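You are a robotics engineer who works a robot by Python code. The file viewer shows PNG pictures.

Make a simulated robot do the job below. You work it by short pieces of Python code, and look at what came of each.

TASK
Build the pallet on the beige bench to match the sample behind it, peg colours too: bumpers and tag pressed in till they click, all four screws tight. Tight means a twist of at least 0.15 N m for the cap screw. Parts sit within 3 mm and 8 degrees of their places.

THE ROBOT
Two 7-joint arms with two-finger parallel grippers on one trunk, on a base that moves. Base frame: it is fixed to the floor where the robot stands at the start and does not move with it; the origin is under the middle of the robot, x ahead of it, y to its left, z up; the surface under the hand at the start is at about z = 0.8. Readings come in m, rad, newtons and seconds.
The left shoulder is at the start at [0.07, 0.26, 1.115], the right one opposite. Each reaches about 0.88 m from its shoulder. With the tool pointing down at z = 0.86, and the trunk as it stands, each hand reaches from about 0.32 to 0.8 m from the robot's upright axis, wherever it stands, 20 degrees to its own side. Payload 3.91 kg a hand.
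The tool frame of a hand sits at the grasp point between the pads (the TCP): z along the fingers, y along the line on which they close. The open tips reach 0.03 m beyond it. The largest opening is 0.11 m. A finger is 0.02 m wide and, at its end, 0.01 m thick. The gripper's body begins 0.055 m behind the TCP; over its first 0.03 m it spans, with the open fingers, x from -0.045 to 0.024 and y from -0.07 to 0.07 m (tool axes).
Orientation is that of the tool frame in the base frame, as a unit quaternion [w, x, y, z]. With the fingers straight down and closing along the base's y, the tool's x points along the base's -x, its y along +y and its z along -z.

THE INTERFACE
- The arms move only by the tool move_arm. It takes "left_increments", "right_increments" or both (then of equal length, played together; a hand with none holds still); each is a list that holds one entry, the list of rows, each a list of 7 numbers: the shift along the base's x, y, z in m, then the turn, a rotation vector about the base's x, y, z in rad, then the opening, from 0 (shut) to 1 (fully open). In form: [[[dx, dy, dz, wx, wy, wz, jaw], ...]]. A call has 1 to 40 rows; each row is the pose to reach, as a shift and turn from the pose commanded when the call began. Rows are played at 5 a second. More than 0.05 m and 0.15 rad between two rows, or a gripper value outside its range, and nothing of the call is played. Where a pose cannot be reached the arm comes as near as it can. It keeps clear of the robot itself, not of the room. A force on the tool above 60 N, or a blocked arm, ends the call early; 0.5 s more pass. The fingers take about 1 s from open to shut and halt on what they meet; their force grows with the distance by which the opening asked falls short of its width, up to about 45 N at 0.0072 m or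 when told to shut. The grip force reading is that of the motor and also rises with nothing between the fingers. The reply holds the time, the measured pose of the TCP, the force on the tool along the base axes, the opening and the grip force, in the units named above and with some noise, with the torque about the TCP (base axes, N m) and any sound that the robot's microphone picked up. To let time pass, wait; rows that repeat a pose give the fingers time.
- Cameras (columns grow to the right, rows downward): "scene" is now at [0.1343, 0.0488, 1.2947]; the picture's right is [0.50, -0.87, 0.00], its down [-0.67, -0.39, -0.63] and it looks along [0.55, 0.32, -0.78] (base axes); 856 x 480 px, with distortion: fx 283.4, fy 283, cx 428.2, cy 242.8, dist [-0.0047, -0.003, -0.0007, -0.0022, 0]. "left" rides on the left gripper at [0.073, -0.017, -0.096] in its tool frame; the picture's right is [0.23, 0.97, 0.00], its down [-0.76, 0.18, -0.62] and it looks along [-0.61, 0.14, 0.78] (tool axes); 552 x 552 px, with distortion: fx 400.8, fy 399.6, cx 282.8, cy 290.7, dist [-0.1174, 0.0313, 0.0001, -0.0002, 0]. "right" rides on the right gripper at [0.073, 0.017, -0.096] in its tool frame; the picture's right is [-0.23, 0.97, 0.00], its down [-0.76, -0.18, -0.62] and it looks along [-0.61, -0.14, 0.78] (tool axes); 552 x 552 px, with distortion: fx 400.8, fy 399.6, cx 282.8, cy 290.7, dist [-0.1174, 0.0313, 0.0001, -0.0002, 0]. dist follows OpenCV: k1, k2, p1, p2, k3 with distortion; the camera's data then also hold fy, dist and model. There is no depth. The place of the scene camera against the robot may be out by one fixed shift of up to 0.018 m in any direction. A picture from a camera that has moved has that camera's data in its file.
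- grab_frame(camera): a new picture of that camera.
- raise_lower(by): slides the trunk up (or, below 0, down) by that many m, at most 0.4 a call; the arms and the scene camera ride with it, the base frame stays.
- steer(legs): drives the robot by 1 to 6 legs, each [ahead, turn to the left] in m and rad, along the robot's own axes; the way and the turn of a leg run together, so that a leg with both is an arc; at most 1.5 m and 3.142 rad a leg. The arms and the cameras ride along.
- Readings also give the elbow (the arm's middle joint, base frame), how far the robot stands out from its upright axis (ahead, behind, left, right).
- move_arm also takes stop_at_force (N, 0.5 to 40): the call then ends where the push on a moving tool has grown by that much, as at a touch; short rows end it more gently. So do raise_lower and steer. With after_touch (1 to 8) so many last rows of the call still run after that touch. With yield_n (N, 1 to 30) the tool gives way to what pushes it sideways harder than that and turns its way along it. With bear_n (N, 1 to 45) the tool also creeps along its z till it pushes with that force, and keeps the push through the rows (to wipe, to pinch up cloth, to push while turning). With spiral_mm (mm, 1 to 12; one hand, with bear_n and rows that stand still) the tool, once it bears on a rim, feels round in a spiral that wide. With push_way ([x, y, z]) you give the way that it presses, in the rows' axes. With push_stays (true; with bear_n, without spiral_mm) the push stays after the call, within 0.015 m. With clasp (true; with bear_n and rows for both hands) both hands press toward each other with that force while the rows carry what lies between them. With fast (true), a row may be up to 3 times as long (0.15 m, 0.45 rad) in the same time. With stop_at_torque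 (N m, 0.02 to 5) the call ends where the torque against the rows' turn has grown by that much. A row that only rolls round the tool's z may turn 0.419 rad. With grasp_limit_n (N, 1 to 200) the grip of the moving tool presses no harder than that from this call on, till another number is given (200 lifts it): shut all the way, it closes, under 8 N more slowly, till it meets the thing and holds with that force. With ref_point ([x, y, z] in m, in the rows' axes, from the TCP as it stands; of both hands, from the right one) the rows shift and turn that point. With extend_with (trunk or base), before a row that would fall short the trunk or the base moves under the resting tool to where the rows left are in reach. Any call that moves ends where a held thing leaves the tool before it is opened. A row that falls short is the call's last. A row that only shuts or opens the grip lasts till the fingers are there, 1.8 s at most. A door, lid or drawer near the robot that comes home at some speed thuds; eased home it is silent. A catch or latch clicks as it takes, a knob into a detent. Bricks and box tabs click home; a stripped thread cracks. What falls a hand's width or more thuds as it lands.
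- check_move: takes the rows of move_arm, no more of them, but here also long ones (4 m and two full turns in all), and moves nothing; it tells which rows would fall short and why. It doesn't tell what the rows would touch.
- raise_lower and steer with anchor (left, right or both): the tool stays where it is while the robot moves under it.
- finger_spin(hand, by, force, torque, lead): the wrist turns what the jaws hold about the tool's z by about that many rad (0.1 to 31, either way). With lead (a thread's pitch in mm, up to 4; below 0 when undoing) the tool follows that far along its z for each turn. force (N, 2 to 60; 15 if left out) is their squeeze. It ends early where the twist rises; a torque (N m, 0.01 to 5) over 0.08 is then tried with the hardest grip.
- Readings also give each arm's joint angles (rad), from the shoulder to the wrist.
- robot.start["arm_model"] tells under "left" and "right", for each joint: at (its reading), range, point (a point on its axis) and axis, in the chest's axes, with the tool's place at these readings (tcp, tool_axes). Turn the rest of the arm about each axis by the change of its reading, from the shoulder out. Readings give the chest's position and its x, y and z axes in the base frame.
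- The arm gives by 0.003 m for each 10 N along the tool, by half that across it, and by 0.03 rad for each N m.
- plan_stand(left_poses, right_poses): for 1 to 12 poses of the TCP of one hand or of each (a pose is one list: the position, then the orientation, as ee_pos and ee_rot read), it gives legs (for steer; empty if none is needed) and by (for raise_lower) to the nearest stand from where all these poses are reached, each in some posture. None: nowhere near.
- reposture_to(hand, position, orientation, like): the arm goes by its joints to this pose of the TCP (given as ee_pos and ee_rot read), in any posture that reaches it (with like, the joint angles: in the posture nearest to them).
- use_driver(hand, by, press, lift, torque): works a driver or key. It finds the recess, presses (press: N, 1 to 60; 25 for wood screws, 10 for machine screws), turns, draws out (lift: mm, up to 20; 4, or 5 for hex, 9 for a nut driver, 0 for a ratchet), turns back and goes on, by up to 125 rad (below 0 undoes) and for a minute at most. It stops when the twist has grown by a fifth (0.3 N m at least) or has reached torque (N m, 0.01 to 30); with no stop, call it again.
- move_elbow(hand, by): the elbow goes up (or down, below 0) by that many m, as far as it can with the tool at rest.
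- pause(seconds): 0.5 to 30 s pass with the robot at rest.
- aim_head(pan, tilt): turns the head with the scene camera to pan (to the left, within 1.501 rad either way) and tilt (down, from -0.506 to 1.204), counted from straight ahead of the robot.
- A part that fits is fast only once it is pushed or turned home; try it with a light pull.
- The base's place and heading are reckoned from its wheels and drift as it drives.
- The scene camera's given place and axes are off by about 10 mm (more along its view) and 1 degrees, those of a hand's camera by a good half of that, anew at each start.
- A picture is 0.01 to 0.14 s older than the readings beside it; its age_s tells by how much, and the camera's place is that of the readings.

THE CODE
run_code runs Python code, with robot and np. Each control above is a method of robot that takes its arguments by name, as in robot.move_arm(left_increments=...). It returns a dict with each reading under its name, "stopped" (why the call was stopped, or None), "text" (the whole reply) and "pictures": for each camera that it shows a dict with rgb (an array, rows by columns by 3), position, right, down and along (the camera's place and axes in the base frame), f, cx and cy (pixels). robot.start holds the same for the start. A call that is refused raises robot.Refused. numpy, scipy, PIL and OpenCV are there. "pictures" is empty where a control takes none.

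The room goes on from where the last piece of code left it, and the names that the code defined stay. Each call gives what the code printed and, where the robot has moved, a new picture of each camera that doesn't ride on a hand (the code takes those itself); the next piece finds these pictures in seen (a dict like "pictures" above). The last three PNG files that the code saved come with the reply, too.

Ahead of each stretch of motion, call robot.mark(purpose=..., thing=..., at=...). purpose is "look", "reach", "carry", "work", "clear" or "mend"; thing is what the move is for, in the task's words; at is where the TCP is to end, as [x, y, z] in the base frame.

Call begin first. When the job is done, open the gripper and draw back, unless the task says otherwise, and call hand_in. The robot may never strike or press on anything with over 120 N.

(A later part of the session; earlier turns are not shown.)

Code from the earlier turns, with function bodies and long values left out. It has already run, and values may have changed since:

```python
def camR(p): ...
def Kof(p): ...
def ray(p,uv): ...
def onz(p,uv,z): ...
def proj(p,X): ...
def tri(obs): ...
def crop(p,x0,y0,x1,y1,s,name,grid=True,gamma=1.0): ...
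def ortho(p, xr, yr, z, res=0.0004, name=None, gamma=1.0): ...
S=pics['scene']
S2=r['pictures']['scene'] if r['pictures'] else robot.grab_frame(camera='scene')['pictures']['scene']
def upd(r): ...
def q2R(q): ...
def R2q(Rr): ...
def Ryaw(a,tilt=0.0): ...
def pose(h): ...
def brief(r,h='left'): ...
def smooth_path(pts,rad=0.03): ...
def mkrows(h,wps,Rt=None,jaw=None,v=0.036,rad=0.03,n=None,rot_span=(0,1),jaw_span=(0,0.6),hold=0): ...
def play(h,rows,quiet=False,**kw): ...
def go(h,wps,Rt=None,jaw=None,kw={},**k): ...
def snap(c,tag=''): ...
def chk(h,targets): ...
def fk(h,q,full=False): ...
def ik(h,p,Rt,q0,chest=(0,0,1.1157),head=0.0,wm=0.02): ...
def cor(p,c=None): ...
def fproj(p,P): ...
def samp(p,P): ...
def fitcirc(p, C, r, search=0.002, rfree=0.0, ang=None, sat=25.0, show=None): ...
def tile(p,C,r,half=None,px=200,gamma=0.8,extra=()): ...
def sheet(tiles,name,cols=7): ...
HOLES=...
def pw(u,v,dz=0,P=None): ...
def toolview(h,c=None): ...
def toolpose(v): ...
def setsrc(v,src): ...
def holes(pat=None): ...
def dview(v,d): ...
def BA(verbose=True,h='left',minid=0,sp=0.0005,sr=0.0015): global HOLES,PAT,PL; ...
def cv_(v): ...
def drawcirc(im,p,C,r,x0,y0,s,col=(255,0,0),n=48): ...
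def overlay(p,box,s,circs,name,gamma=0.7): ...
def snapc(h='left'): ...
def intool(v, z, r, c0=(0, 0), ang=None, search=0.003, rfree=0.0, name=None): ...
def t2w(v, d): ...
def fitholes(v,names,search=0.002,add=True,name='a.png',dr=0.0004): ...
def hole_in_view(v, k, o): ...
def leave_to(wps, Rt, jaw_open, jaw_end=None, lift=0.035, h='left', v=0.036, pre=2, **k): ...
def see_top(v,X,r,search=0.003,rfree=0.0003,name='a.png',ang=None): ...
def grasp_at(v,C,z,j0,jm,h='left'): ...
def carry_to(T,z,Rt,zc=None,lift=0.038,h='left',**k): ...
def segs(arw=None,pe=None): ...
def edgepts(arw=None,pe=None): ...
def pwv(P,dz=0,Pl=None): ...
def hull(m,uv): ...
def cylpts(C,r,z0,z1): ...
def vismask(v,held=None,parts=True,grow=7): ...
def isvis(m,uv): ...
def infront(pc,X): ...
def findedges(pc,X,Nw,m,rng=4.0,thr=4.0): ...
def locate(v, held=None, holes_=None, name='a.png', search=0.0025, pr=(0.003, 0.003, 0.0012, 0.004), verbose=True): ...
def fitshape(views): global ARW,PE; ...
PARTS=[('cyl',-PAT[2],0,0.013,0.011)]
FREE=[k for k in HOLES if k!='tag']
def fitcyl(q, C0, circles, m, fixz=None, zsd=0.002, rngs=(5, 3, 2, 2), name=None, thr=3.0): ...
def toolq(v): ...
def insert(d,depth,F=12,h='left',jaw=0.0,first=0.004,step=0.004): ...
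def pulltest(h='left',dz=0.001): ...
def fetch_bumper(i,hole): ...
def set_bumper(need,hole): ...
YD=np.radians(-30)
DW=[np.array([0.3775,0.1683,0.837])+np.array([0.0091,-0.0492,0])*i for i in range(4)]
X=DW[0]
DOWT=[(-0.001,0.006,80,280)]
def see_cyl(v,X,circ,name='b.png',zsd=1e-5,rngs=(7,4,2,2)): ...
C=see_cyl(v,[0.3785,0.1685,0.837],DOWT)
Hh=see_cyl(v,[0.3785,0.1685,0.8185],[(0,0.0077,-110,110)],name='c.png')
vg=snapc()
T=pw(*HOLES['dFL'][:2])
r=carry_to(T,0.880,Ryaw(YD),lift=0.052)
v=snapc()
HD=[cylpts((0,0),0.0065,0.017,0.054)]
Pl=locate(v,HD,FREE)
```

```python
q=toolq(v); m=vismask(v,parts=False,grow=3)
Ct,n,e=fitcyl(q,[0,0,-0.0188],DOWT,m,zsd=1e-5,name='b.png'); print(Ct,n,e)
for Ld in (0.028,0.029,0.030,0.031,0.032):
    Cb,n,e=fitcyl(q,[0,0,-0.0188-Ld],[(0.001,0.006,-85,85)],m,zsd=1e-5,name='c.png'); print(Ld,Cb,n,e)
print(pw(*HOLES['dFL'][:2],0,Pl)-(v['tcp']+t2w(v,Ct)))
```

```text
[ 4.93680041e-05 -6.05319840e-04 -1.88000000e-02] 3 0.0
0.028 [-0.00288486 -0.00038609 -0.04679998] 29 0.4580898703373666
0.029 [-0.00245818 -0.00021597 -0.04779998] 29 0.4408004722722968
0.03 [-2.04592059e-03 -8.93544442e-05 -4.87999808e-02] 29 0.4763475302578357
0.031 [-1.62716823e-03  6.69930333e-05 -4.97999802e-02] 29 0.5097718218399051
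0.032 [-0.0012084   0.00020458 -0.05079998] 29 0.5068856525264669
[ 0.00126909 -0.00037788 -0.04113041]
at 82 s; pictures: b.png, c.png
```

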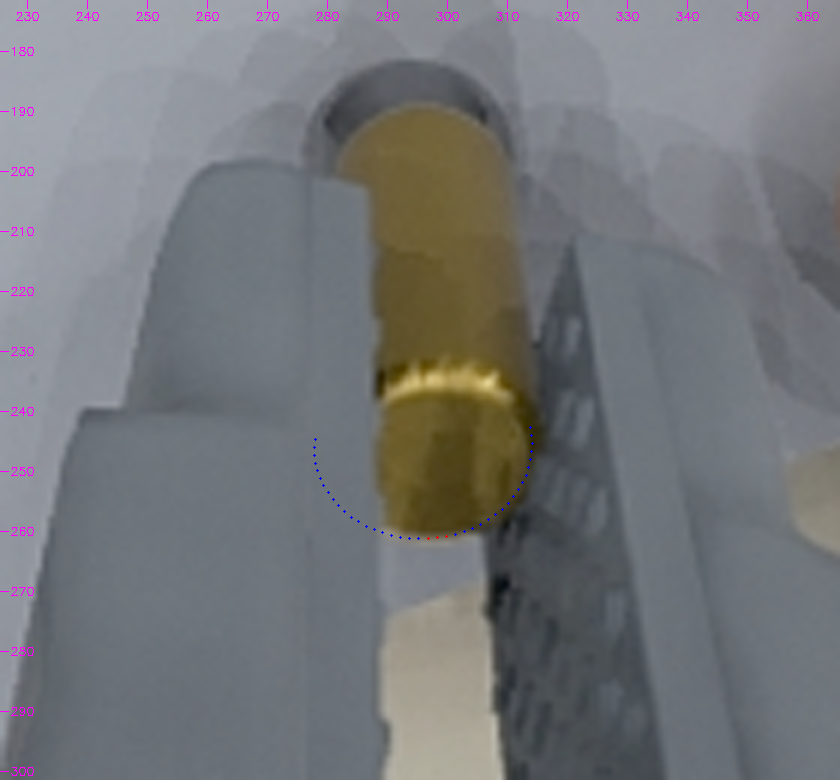

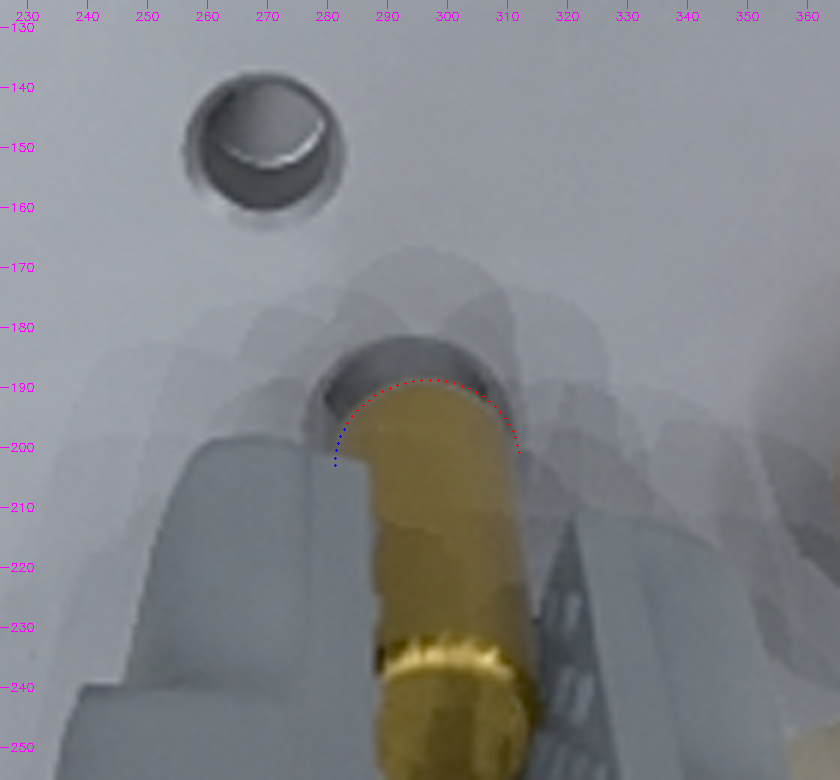

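```python
r=insert([0.00112,-0.00076],0.024,F=8)
v2=snapc(); Pl2=locate(v2,HD,FREE); print('tcp above plate',v2['tcp'][2]-Pl2[2],'was',v['tcp'][2]-Pl[2])
```

```text
left t 83.8 pos [0.4316, 0.4137, 0.8604] ypr [-29.43  -0.11  -0.03] F [0.8, 1.8, 2.0] T [0.05, -0.07, -0.01] gap 0.0099 gf 45.2 | stopped: stopped in row 6 (left hand): the force on the tool changed by as much as was asked; the commanded pose now lies on the row's line, as far along as the tool got ["left joints allow a turn about the tool's z of: [4.887, -1.396]", "stopped in row 6 (left hand): the force on the tool changed by as much as was asked; the commanded pose now lies on the row's line, as far along as the tool got"]
plate-PL mm [-0.55  0.6   0.38] deg 0.06 sd [0.12 0.1  0.19] edges 104 [('dFR', [-0.5, 0.0]), ('sFL', [-0.1, -0.3]), ('sFR', [-0.5, -0.0])]
tcp above plate 0.04086288908896052 was 0.0599291764432488
at 84 s; pictures: scene, a.png
```

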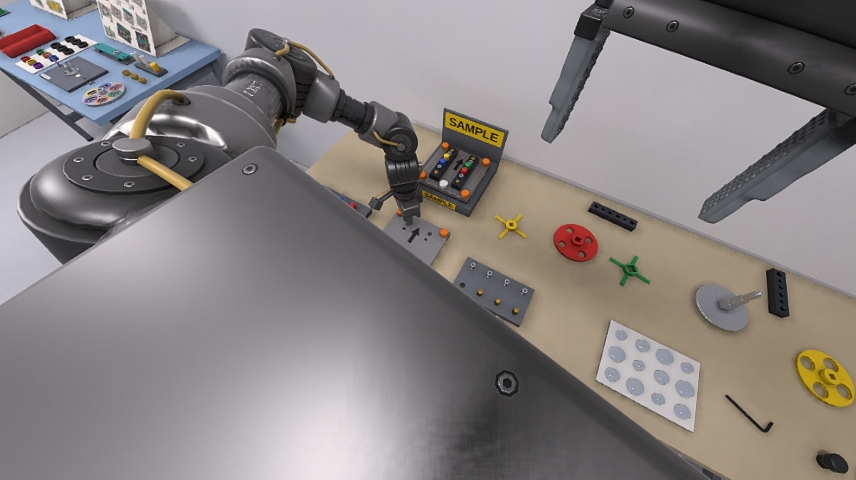

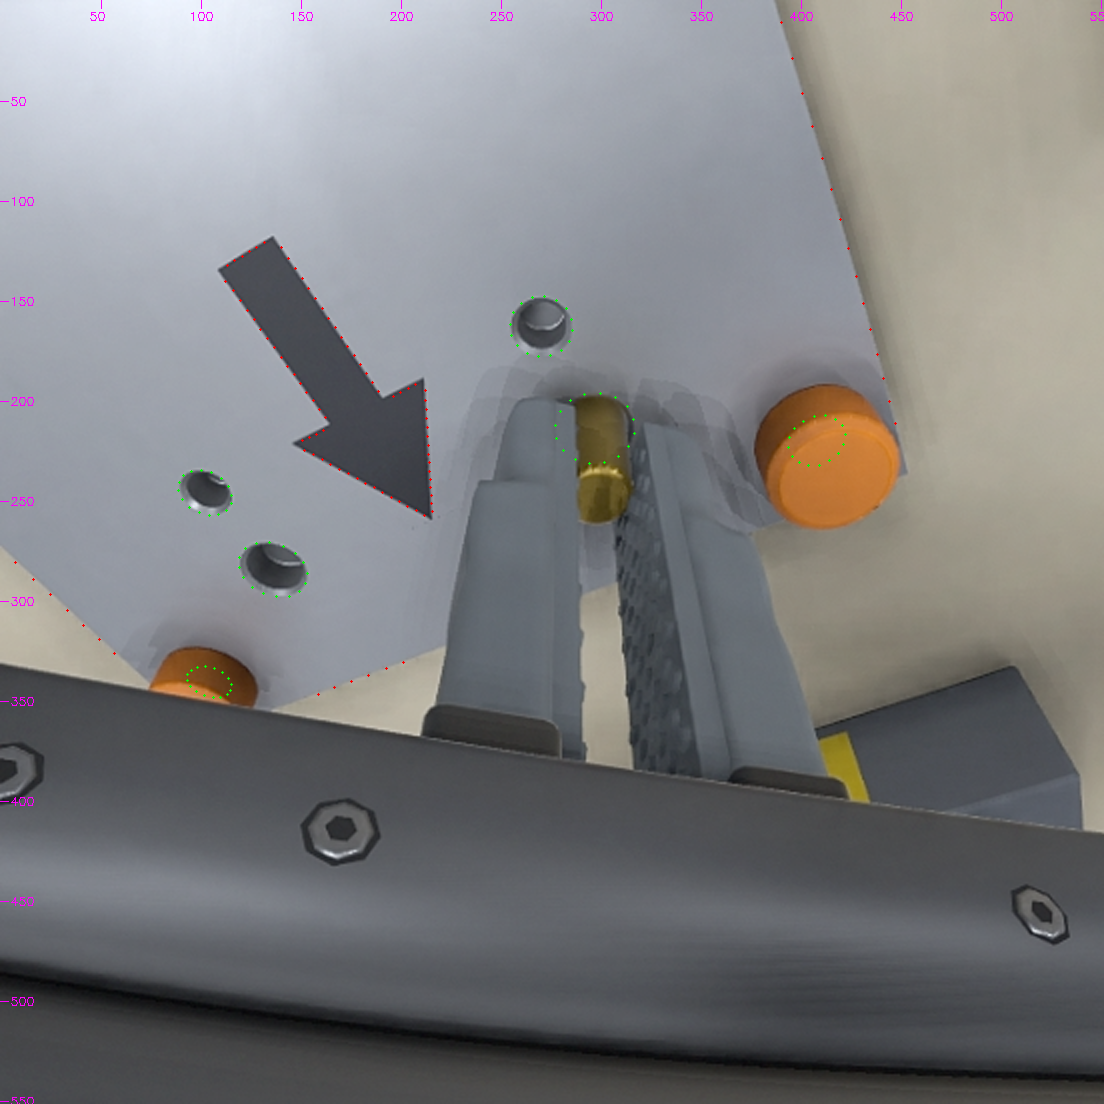

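```python
PARTS.append(('cyl',HOLES['dFL'][0],HOLES['dFL'][1],0.006,0.023)); FREE.remove('dFL')
def fetch_dowel(i,hole):
    X=DW[i]+[0.0005,0,0]
    robot.mark(purpose='reach',thing='dowel',at=[float(X[0]),float(X[1]),0.856])
    r=leave_to([(X[0],X[1],0.893),(X[0],X[1],0.875)],Ryaw(YD),0.2,0.25,pre=1,lift=0.034)
    v=snapc(); C0,rf=see_top(v,X,0.0056,name='b.png',search=0.0035,rfree=0)
    C=see_cyl(v,C0,DOWT); Hh=see_cyl(v,[C[0],C[1],0.8185],[(0,0.0077,-110,110)],name='c.png'); assert np.linalg.norm((C-Hh)[:2])<0.002
    r=grasp_at(v,(C+Hh)/2,0.856,0.25,0.17); assert 0.008<r['left_finger_gap']<0.013
    vg=snapc()
    T=pw(*HOLES[hole][:2]); robot.mark(purpose='carry',thing='dowel',at=[float(T[0]),float(T[1]),0.861])
    r=carry_to(T,0.880,Ryaw(YD),lift=0.052)
    v=snapc(); Pl=locate(v,HD,FREE); zt=0.5*(0.837-vg['tcp'][2])+0.5*(0.837-0.856)
    q=toolq(v); m=vismask(v,parts=False,grow=3)
    Cb,n,e=fitcyl(q,[0,0,zt-0.035],[(0.001,0.006,-60,60)],m,zsd=1e-5,name='c.png'); print('tip',np.round(Cb*1e3,2),n,e)
    need=pw(*HOLES[hole][:2],0,Pl)-(v['tcp']+t2w(v,(Cb[0],-0.0002,Cb[2]))); print('need',np.round(need*1e3,2)); return need
def set_dowel(need,hole):
    r=insert(need,-need[2]+0.018,F=8)
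    v2=snapc(); Pl2=locate(v2,HD,FREE,name='d.png'); hgt=v2['tcp'][2]-Pl2[2]; print('tcp above plate',hgt); assert hgt<0.0435
    PARTS.append(('cyl',HOLES[hole][0],HOLES[hole][1],0.006,0.023)); FREE.remove(hole)
need=fetch_dowel(1,'dNL')
```

```text
left t 87.4 pos [0.3865, 0.1201, 0.8746] ypr [-30.02  -0.22  -0.06] F [-0.7, 0.3, -0.6] T [0.0, 0.0, 0.02] gap 0.0275 gf 0.1 | stopped: None ["left joints allow a turn about the tool's z of: [5.76, -0.524]"]
top [0.3866 0.1198 0.837 ] r 0.0056 score 0.52 from tcp mm [  0.12  -0.28 -37.6 ]
part [0.3864 0.1193 0.837 ] 41 0.24 from tcp [ -0.07  -0.78 -37.6 ]
part [0.3861 0.1194 0.8185] 45 0.03 from tcp [ -0.42  -0.71 -56.1 ]
left t 89.3 pos [0.3862, 0.1183, 0.8567] ypr [-30.02  -0.22  -0.06] F [0.7, -0.5, -0.4] T [-0.02, 0.03, 0.01] gap 0.0101 gf 44.9 | stopped: None ["left joints allow a turn about the tool's z of: [5.76, -0.524]"]
left t 92.6 pos [0.3207, 0.3951, 0.879] ypr [-3.002e+01  4.700e-01  1.000e-02] F [-0.5, -0.7, -0.8] T [0.02, 0.01, 0.03] gap 0.0101 gf 45.5 | stopped: None ["left joints allow a turn about the tool's z of: [4.887, -1.047]"]
plate-PL mm [-0.95  1.22  0.57] deg -0.05 sd [0.12 0.11 0.22] edges 82 [('dNR', [0.1, 0.1]), ('sNR', [0.0, -0.0])]
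tip [  0.65   0.26 -54.35] 24 0.12250878785431352
need [-0.16  0.57 -4.92]
at 93 s; pictures: scene, b.png, a.png, c.png
```

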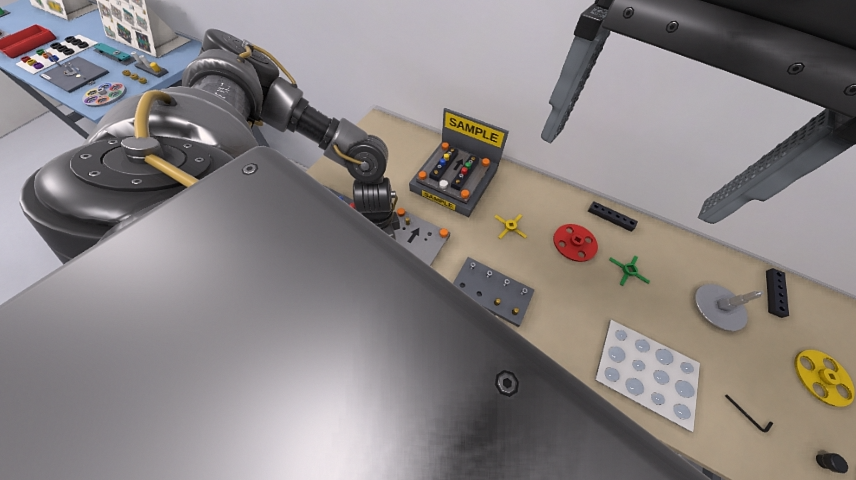

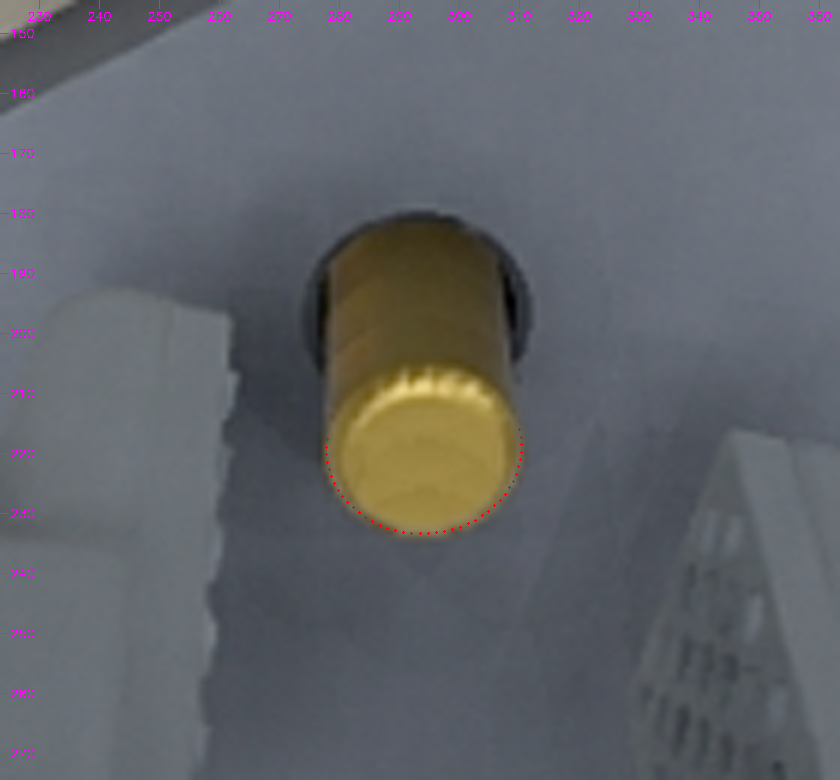

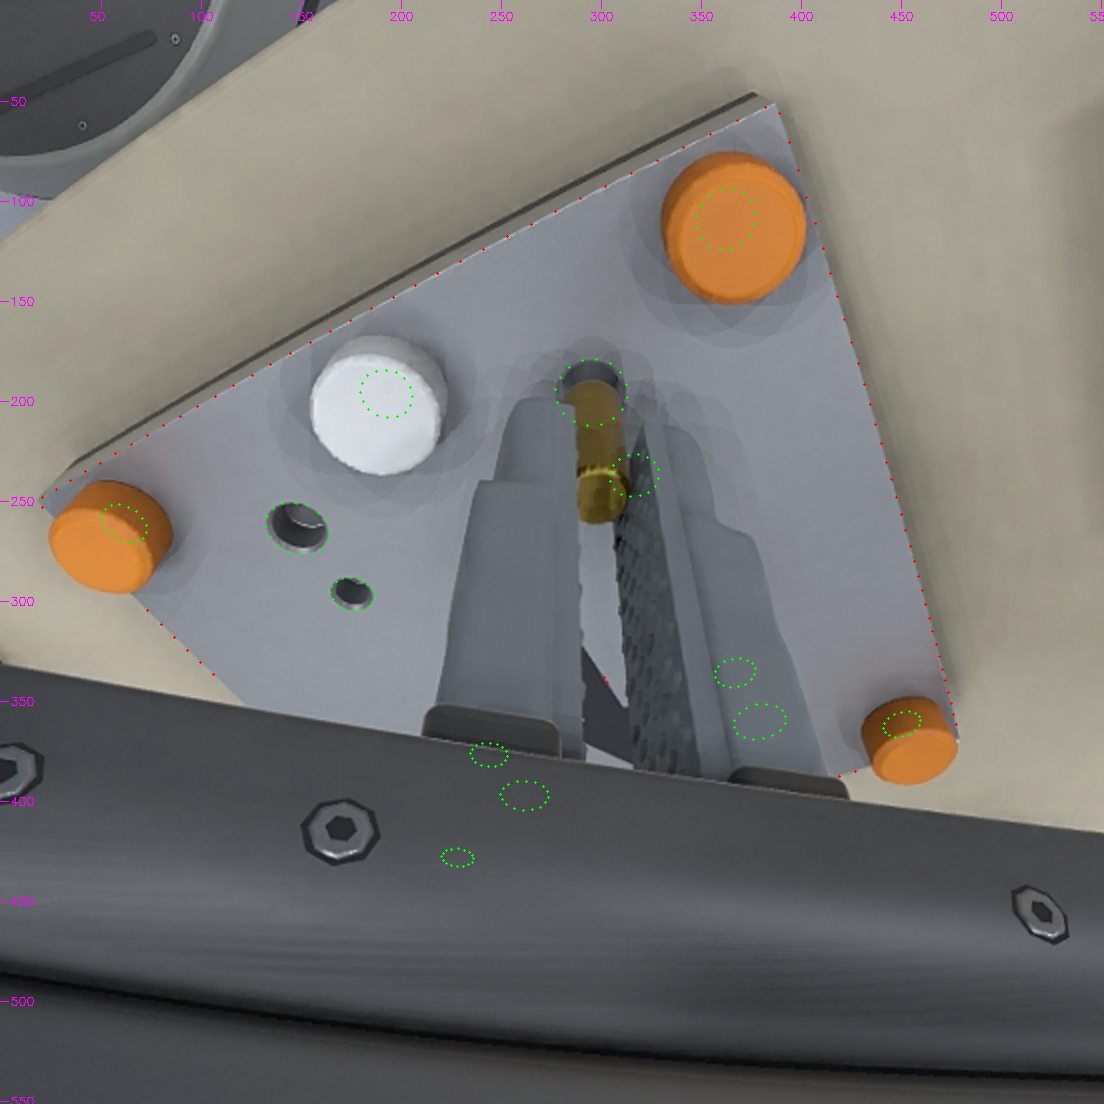

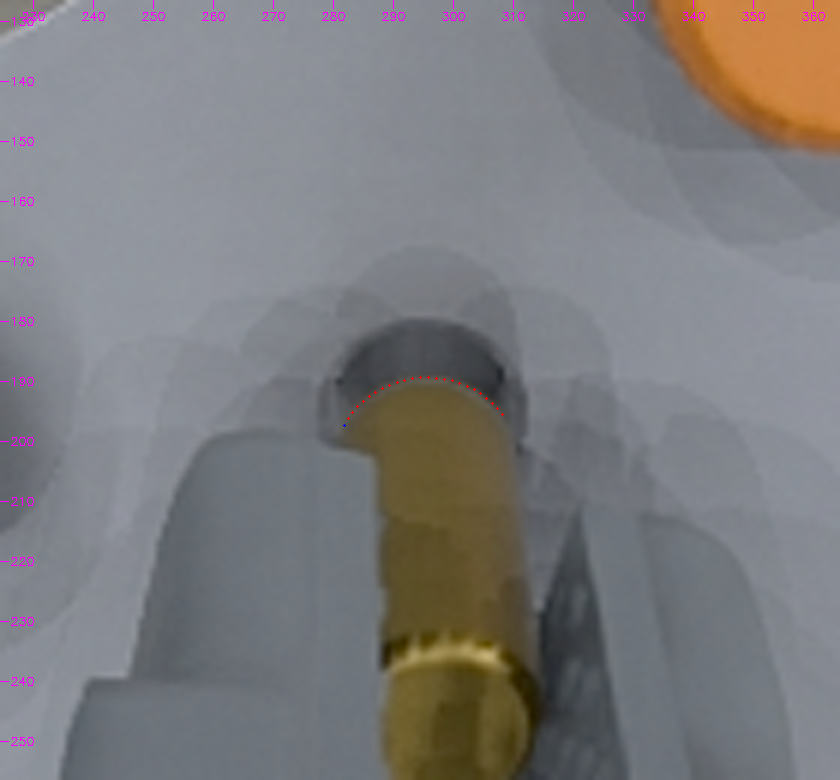

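```python
set_dowel(need-t2w(v,(0,0.0002,0)),'dNL')
need=fetch_dowel(2,'dFR')
```

```text
left t 94.4 pos [0.322, 0.3949, 0.8619] ypr [-29.91   0.61  -0.07] F [0.1, -0.9, 1.3] T [-0.03, -0.02, 0.0] gap 0.0101 gf 45.2 | stopped: stopped in row 6 (left hand): the force on the tool changed by as much as was asked; the commanded pose now lies on the row's line, as far along as the tool got ["left joints allow a turn about the tool's z of: [4.887, -1.222]", "stopped in row 6 (left hand): the force on the tool changed by as much as was asked; the commanded pose now lies on the row's line, as far along as the tool got"]
plate-PL mm [-0.1   1.11  0.66] deg 0.04 sd [0.11 0.1  0.19] edges 76 [('dNR', [0.1, 0.1]), ('sNR', [0.0, 0.1])]
tcp above plate 0.0420845246169409
left t 98.3 pos [0.3966, 0.0692, 0.8744] ypr [-30.02  -0.19  -0.17] F [0.5, -0.3, 0.3] T [0.0, 0.01, 0.03] gap 0.0273 gf 0.2 | stopped: None ["left joints allow a turn about the tool's z of: [5.76, -0.524]"]
top [0.3963 0.0687 0.837 ] r 0.0056 score 0.51 from tcp mm [ -0.33  -0.46 -37.4 ]
part [0.3963 0.0688 0.837 ] 41 0.47 from tcp [ -0.32  -0.37 -37.4 ]
part [0.3961 0.0692 0.8185] 45 0.01 from tcp [-4.80e-01  5.00e-02 -5.59e+01]
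left t 100.3 pos [0.3952, 0.0688, 0.8569] ypr [-30.27  -0.5    0.1 ] F [0.6, -0.5, -0.4] T [-0.02, -0.03, -0.02] gap 0.0101 gf 44.9 | stopped: None ["left joints allow a turn about the tool's z of: [5.76, -0.524]"]
left t 103.6 pos [0.4465, 0.3385, 0.8814] ypr [-30.02   0.    -0.  ] F [-1.0, 0.8, 0.1] T [-0.01, -0.01, -0.01] gap 0.0101 gf 45.4 | stopped: None ["left joints allow a turn about the tool's z of: [5.061, -1.047]"]
plate-PL mm [ 1.18 -0.31  1.62] deg 0.03 sd [0.11 0.07 0.23] edges 111 [('sFL', [-0.1, -0.1]), ('sFR', [-0.2, -0.3])]
tip [  0.57   0.17 -54.45] 25 0.2548281374957365
need [-1.03  0.66 -6.17]
at 104 s; pictures: scene, b.png, a.png, c.png
```

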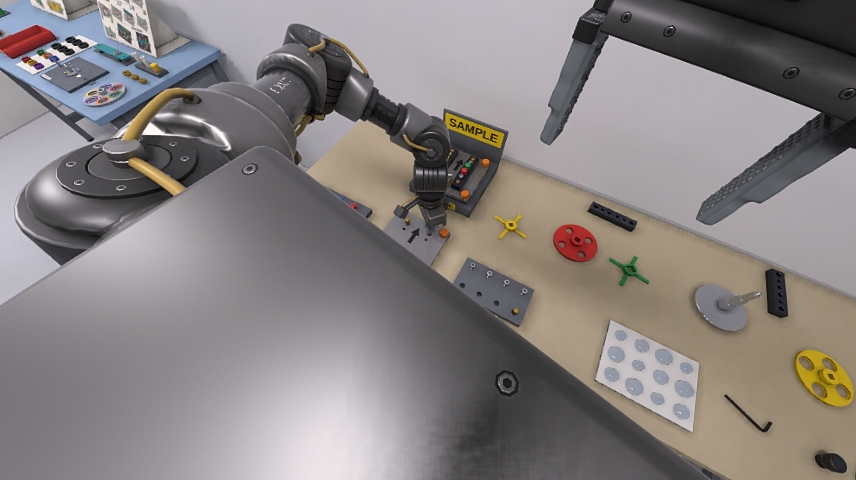

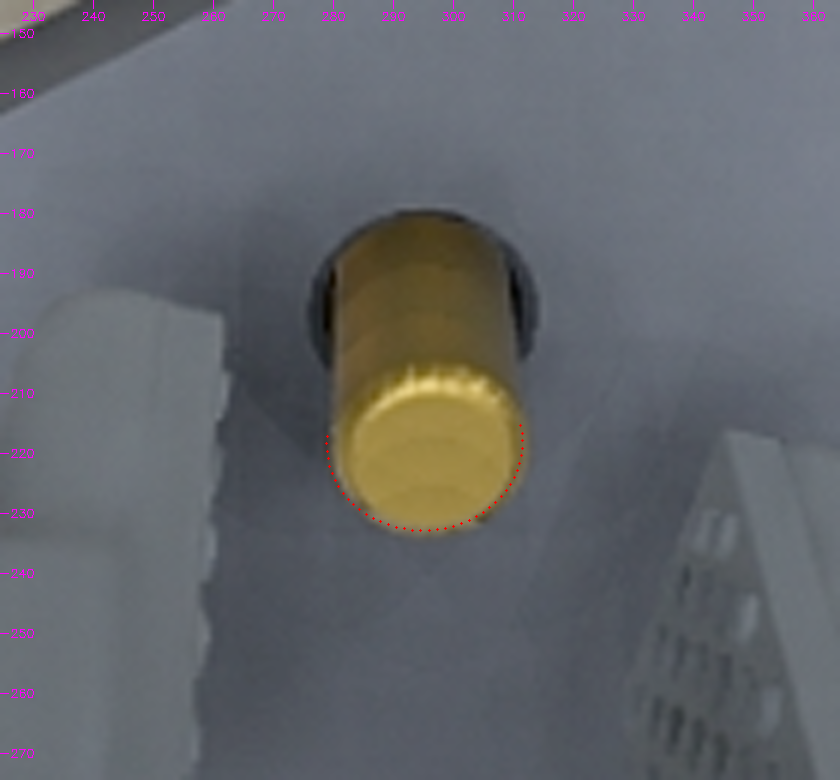

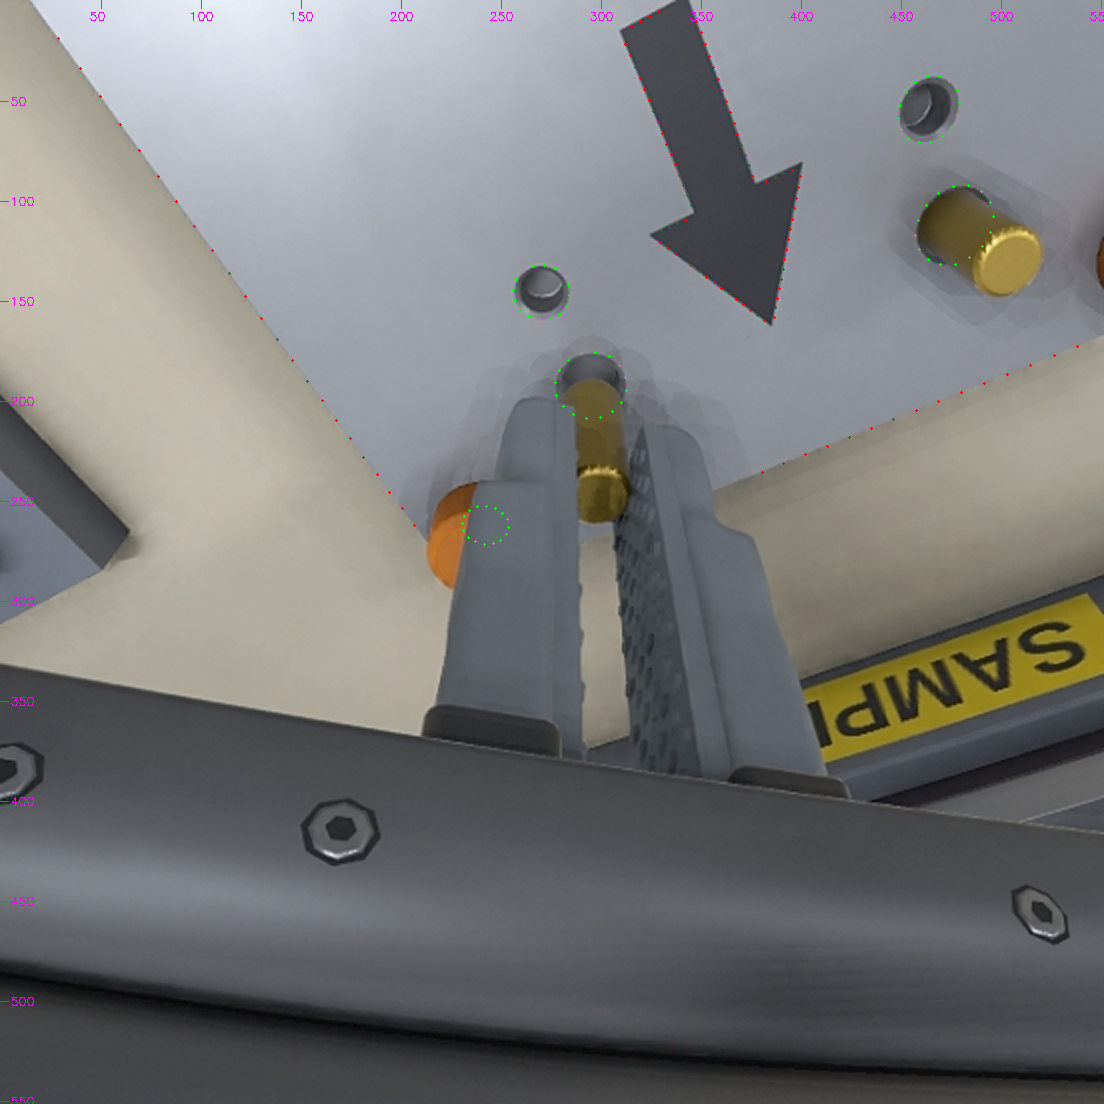

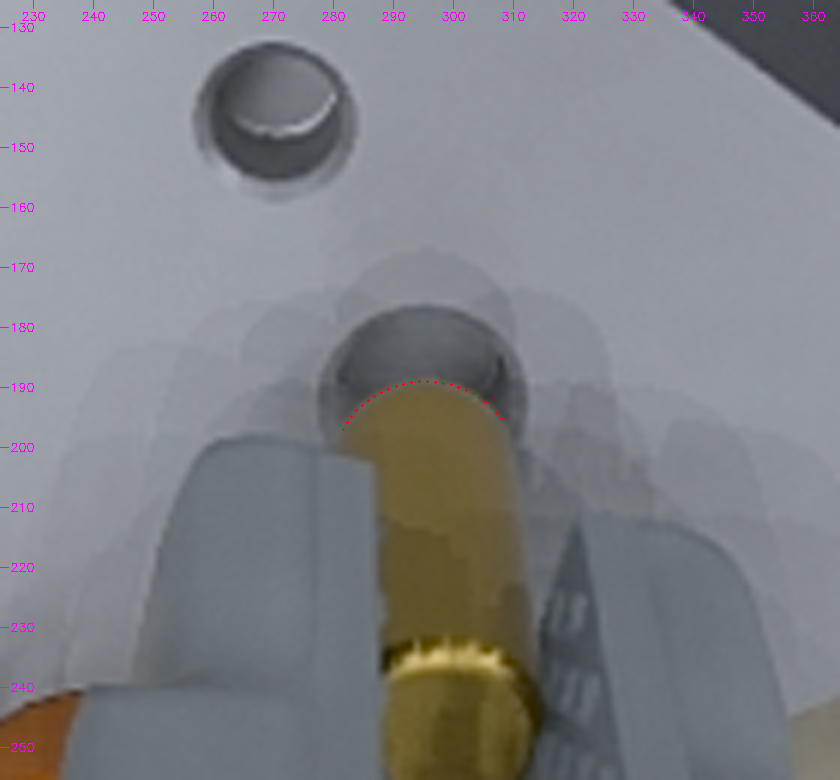

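```python
set_dowel(need-t2w(v,(0,0.0002,0)),'dFR')
need=fetch_dowel(3,'dNR')
```

```text
left t 105.5 pos [0.4458, 0.3391, 0.8611] ypr [-3.002e+01 -1.100e-01 -3.000e-02] F [2.1, -1.1, 1.1] T [-0.04, -0.04, 0.0] gap 0.0101 gf 45.2 | stopped: stopped in row 7 (left hand): the force on the tool changed by as much as was asked; the commanded pose now lies on the row's line, as far along as the tool got ["left joints allow a turn about the tool's z of: [5.061, -1.222]", "stopped in row 7 (left hand): the force on the tool changed by as much as was asked; the commanded pose now lies on the row's line, as far along as the tool got"]
plate-PL mm [ 0.49 -0.15  0.11] deg -0.03 sd [0.1  0.06 0.18] edges 111 [('sFL', [-0.1, -0.1]), ('sFR', [-0.3, -0.3])]
tcp above plate 0.04183391779297707
left t 109.3 pos [0.4029, 0.0207, 0.875] ypr [-29.8    0.25  -0.05] F [0.0, -0.7, 0.6] T [0.02, 0.01, -0.01] gap 0.0273 gf 0.0 | stopped: None ["left joints allow a turn about the tool's z of: [5.76, -0.524]"]
top [0.4039 0.019  0.837 ] r 0.0056 score 0.57 from tcp mm [  1.    -1.74 -38.  ]
part [0.404  0.0191 0.837 ] 41 0.37 from tcp [  1.12  -1.6  -38.  ]
part [0.4038 0.0195 0.8185] 45 0.02 from tcp [  0.89  -1.23 -56.5 ]
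left t 111.8 pos [0.405, 0.0195, 0.8581] ypr [-30.02   0.25  -0.05] F [0.6, -0.3, -0.3] T [0.02, -0.02, -0.01] gap 0.0102 gf 45.3 | stopped: None ["left joints allow a turn about the tool's z of: [5.76, -0.524]"]
left t 115.3 pos [0.3349, 0.3208, 0.8777] ypr [-30.02   0.25  -0.05] F [0.1, -0.2, 0.0] T [-0.03, 0.04, -0.01] gap 0.0102 gf 44.9 | stopped: None ["left joints allow a turn about the tool's z of: [5.236, -0.873]"]
plate-PL mm [-0.04  1.33  0.12] deg -0.08 sd [0.12 0.08 0.19] edges 121 [('sNL', [0.0, -0.0]), ('sFL', [-0.2, -0.1])]
tip [  0.9    0.59 -55.05] 24 0.003573233257963441
need [-0.59  0.57 -3.37]
at 115 s; pictures: scene, b.png, a.png, c.png
```

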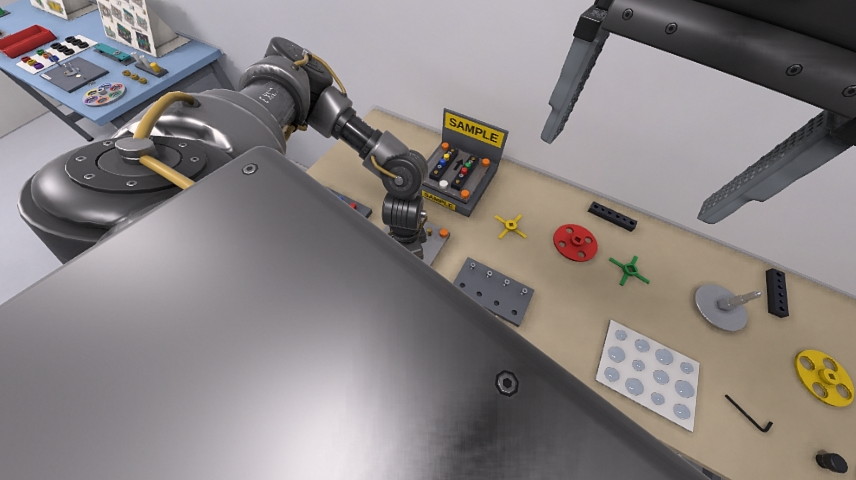

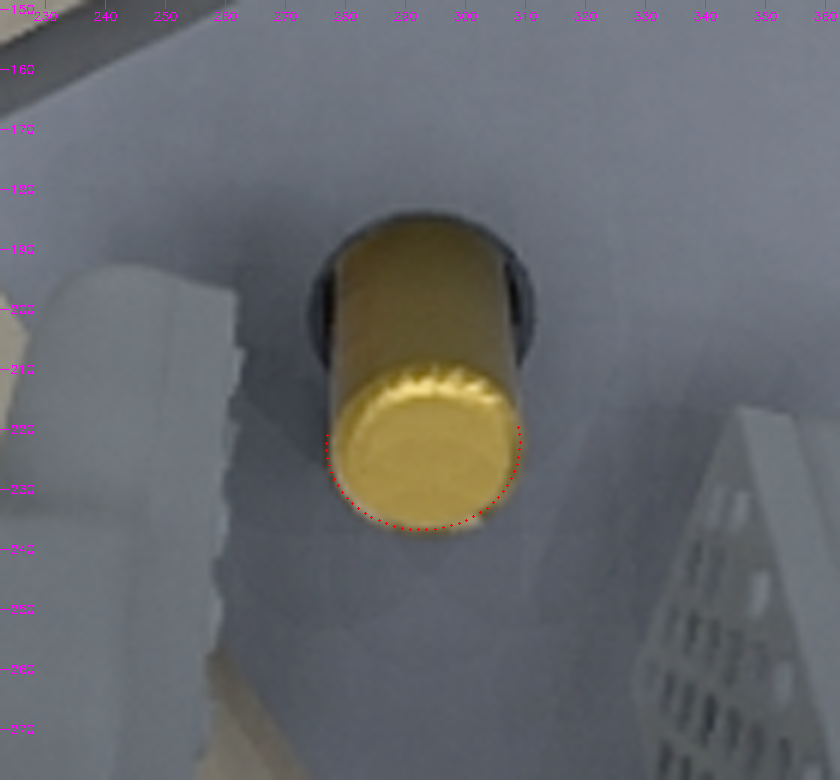

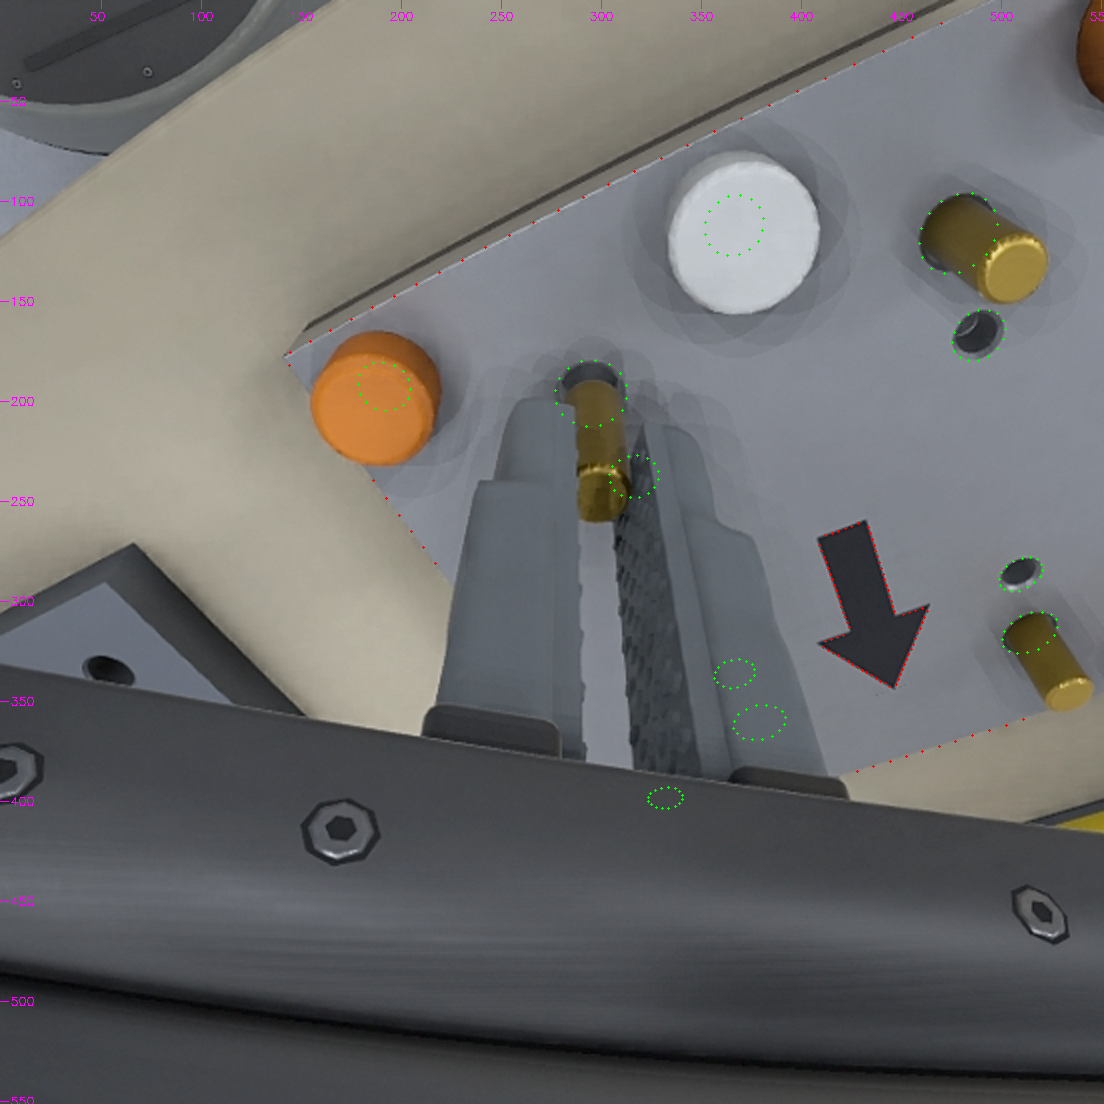

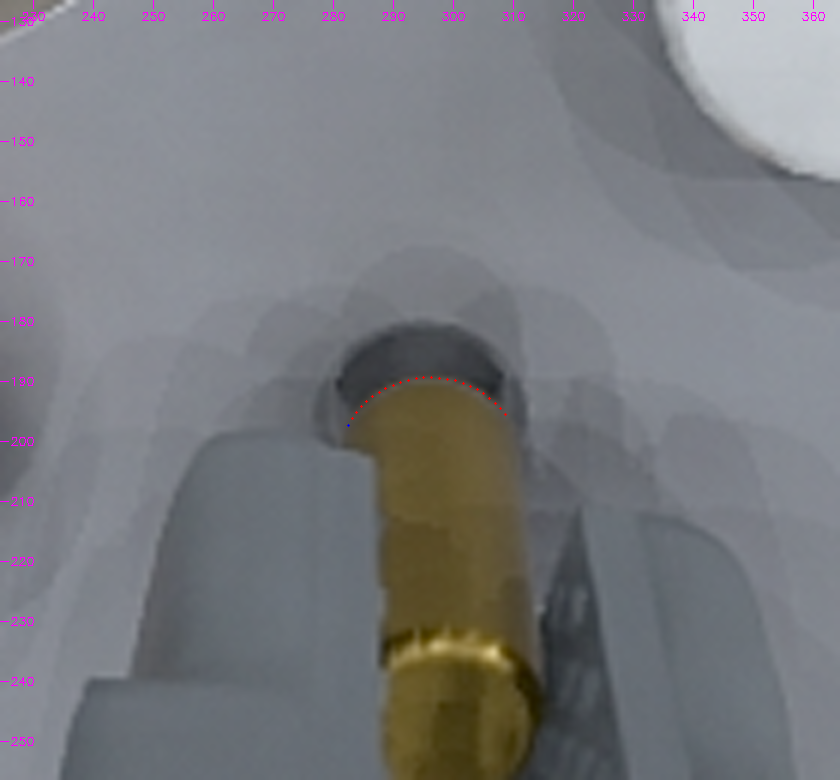

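```python
set_dowel(need-t2w(v,(0,0.0005,0)),'dNR')
S3=snap('scene'); print({k:S3[k] for k in ('position','right','down','along')})
ortho(S3,(0.3,1.1),(-0.8,0.4),0.822,0.001,'a.png')
crop(S3,575,185,655,245,12,'b.png',gamma=0.6); crop(S3,740,255,820,330,12,'c.png',gamma=0.6)
```

```text
left t 117.1 pos [0.3353, 0.3191, 0.8615] ypr [-29.91  -0.52  -0.26] F [1.8, -0.4, 1.1] T [-0.01, -0.14, -0.02] gap 0.0102 gf 45.7 | stopped: stopped in row 6 (left hand): the force on the tool changed by as much as was asked; the commanded pose now lies on the row's line, as far along as the tool got ["left joints allow a turn about the tool's z of: [5.061, -0.873]", "stopped in row 6 (left hand): the force on the tool changed by as much as was asked; the commanded pose now lies on the row's line, as far along as the tool got"]
plate-PL mm [ 0.76 -0.18  0.55] deg 0.02 sd [0.12 0.07 0.16] edges 117 [('sNL', [0.0, 0.1]), ('sFL', [-0.1, -0.0])]
tcp above plate 0.04178611074486749
{'position': array([0.1143, 0.0539, 1.5384]), 'right': array([ 6.445e-01, -7.646e-01, -2.000e-04]), 'down': array([-0.6637, -0.5594, -0.4966]), 'along': array([ 0.3796,  0.3202, -0.868 ])}
at 117 s; pictures: scene, a.png, b.png, c.png
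```

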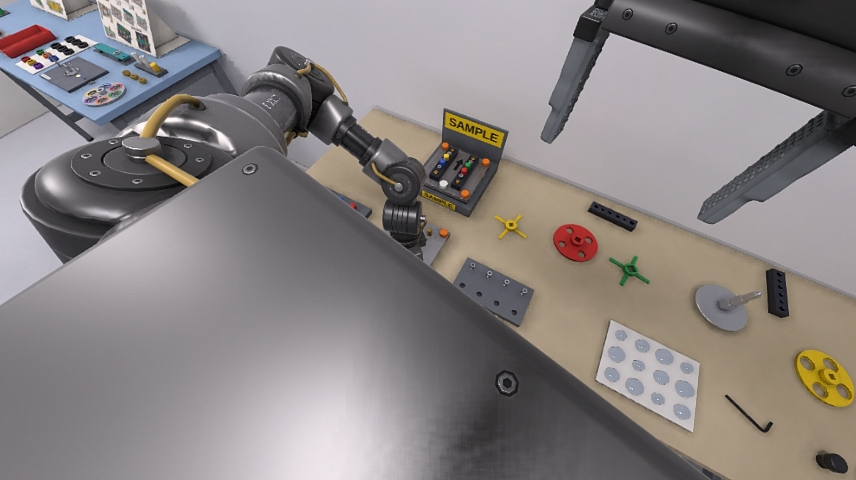

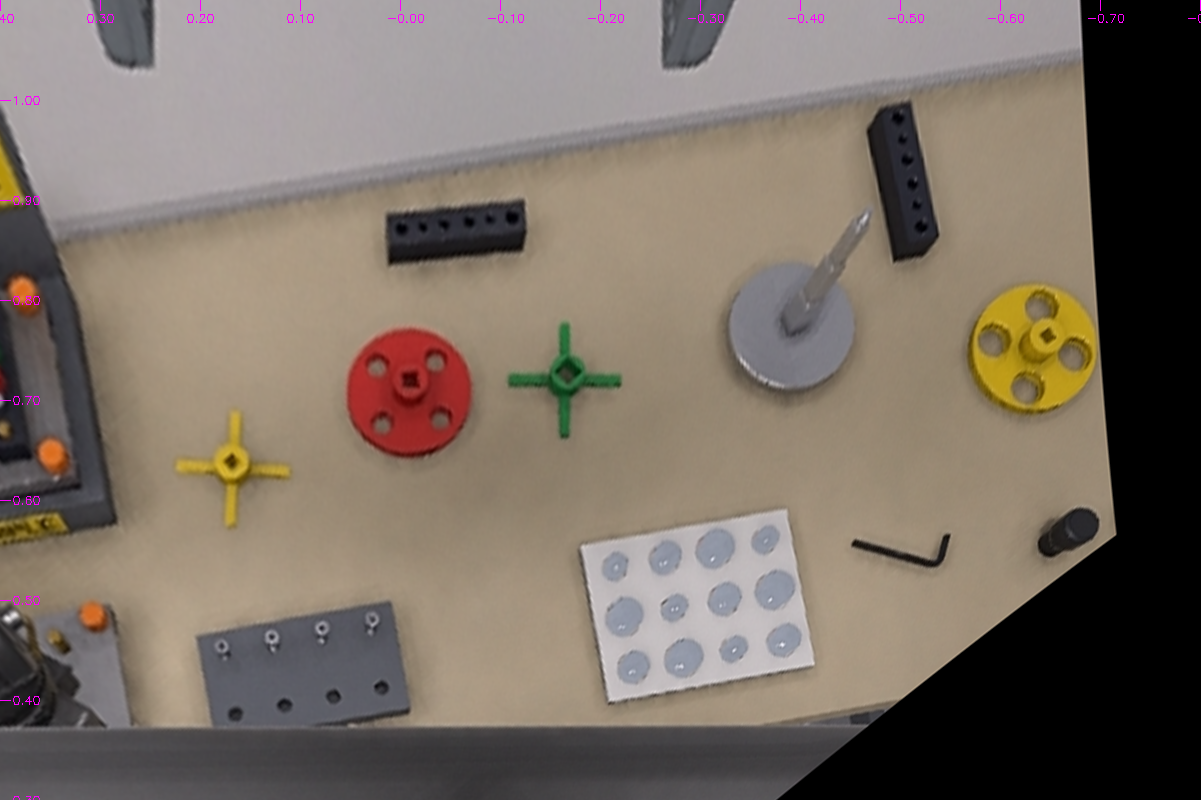

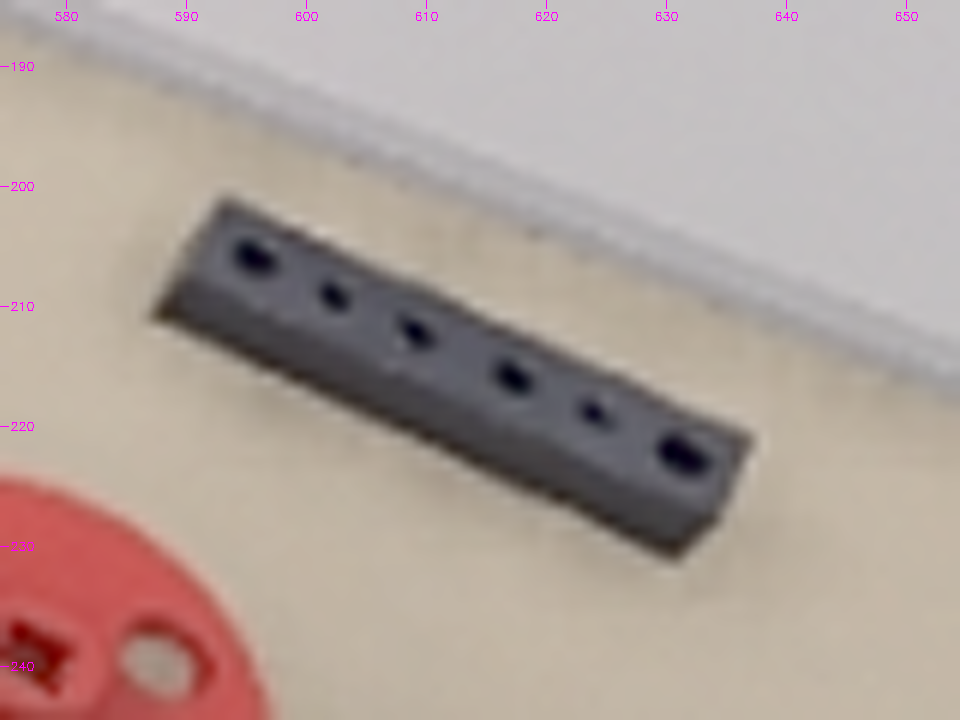

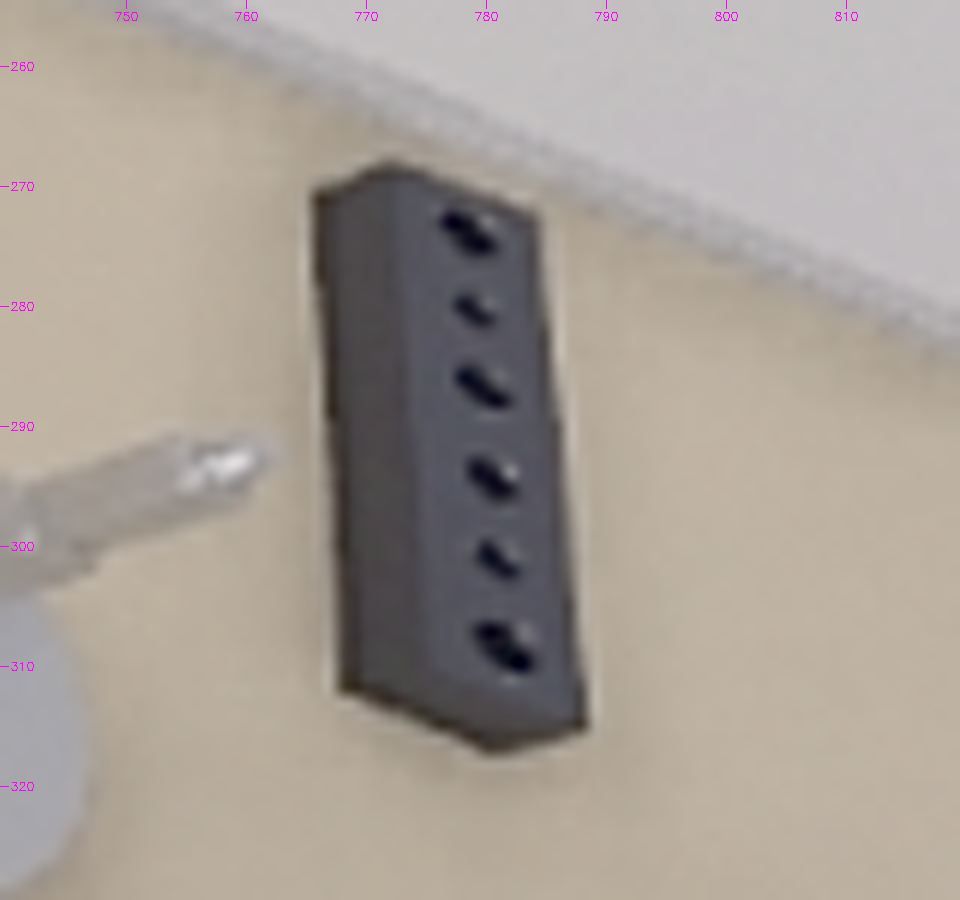

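```python
crop(S,90,90,330,250,5,'a.png',gamma=0.9); crop(S2,380,0,700,360,3,'b.png',gamma=0.9); crop(S2,170,300,350,480,6,'c.png',gamma=0.8)
```

```text
at 117 s; pictures: a.png, b.png, c.png
```

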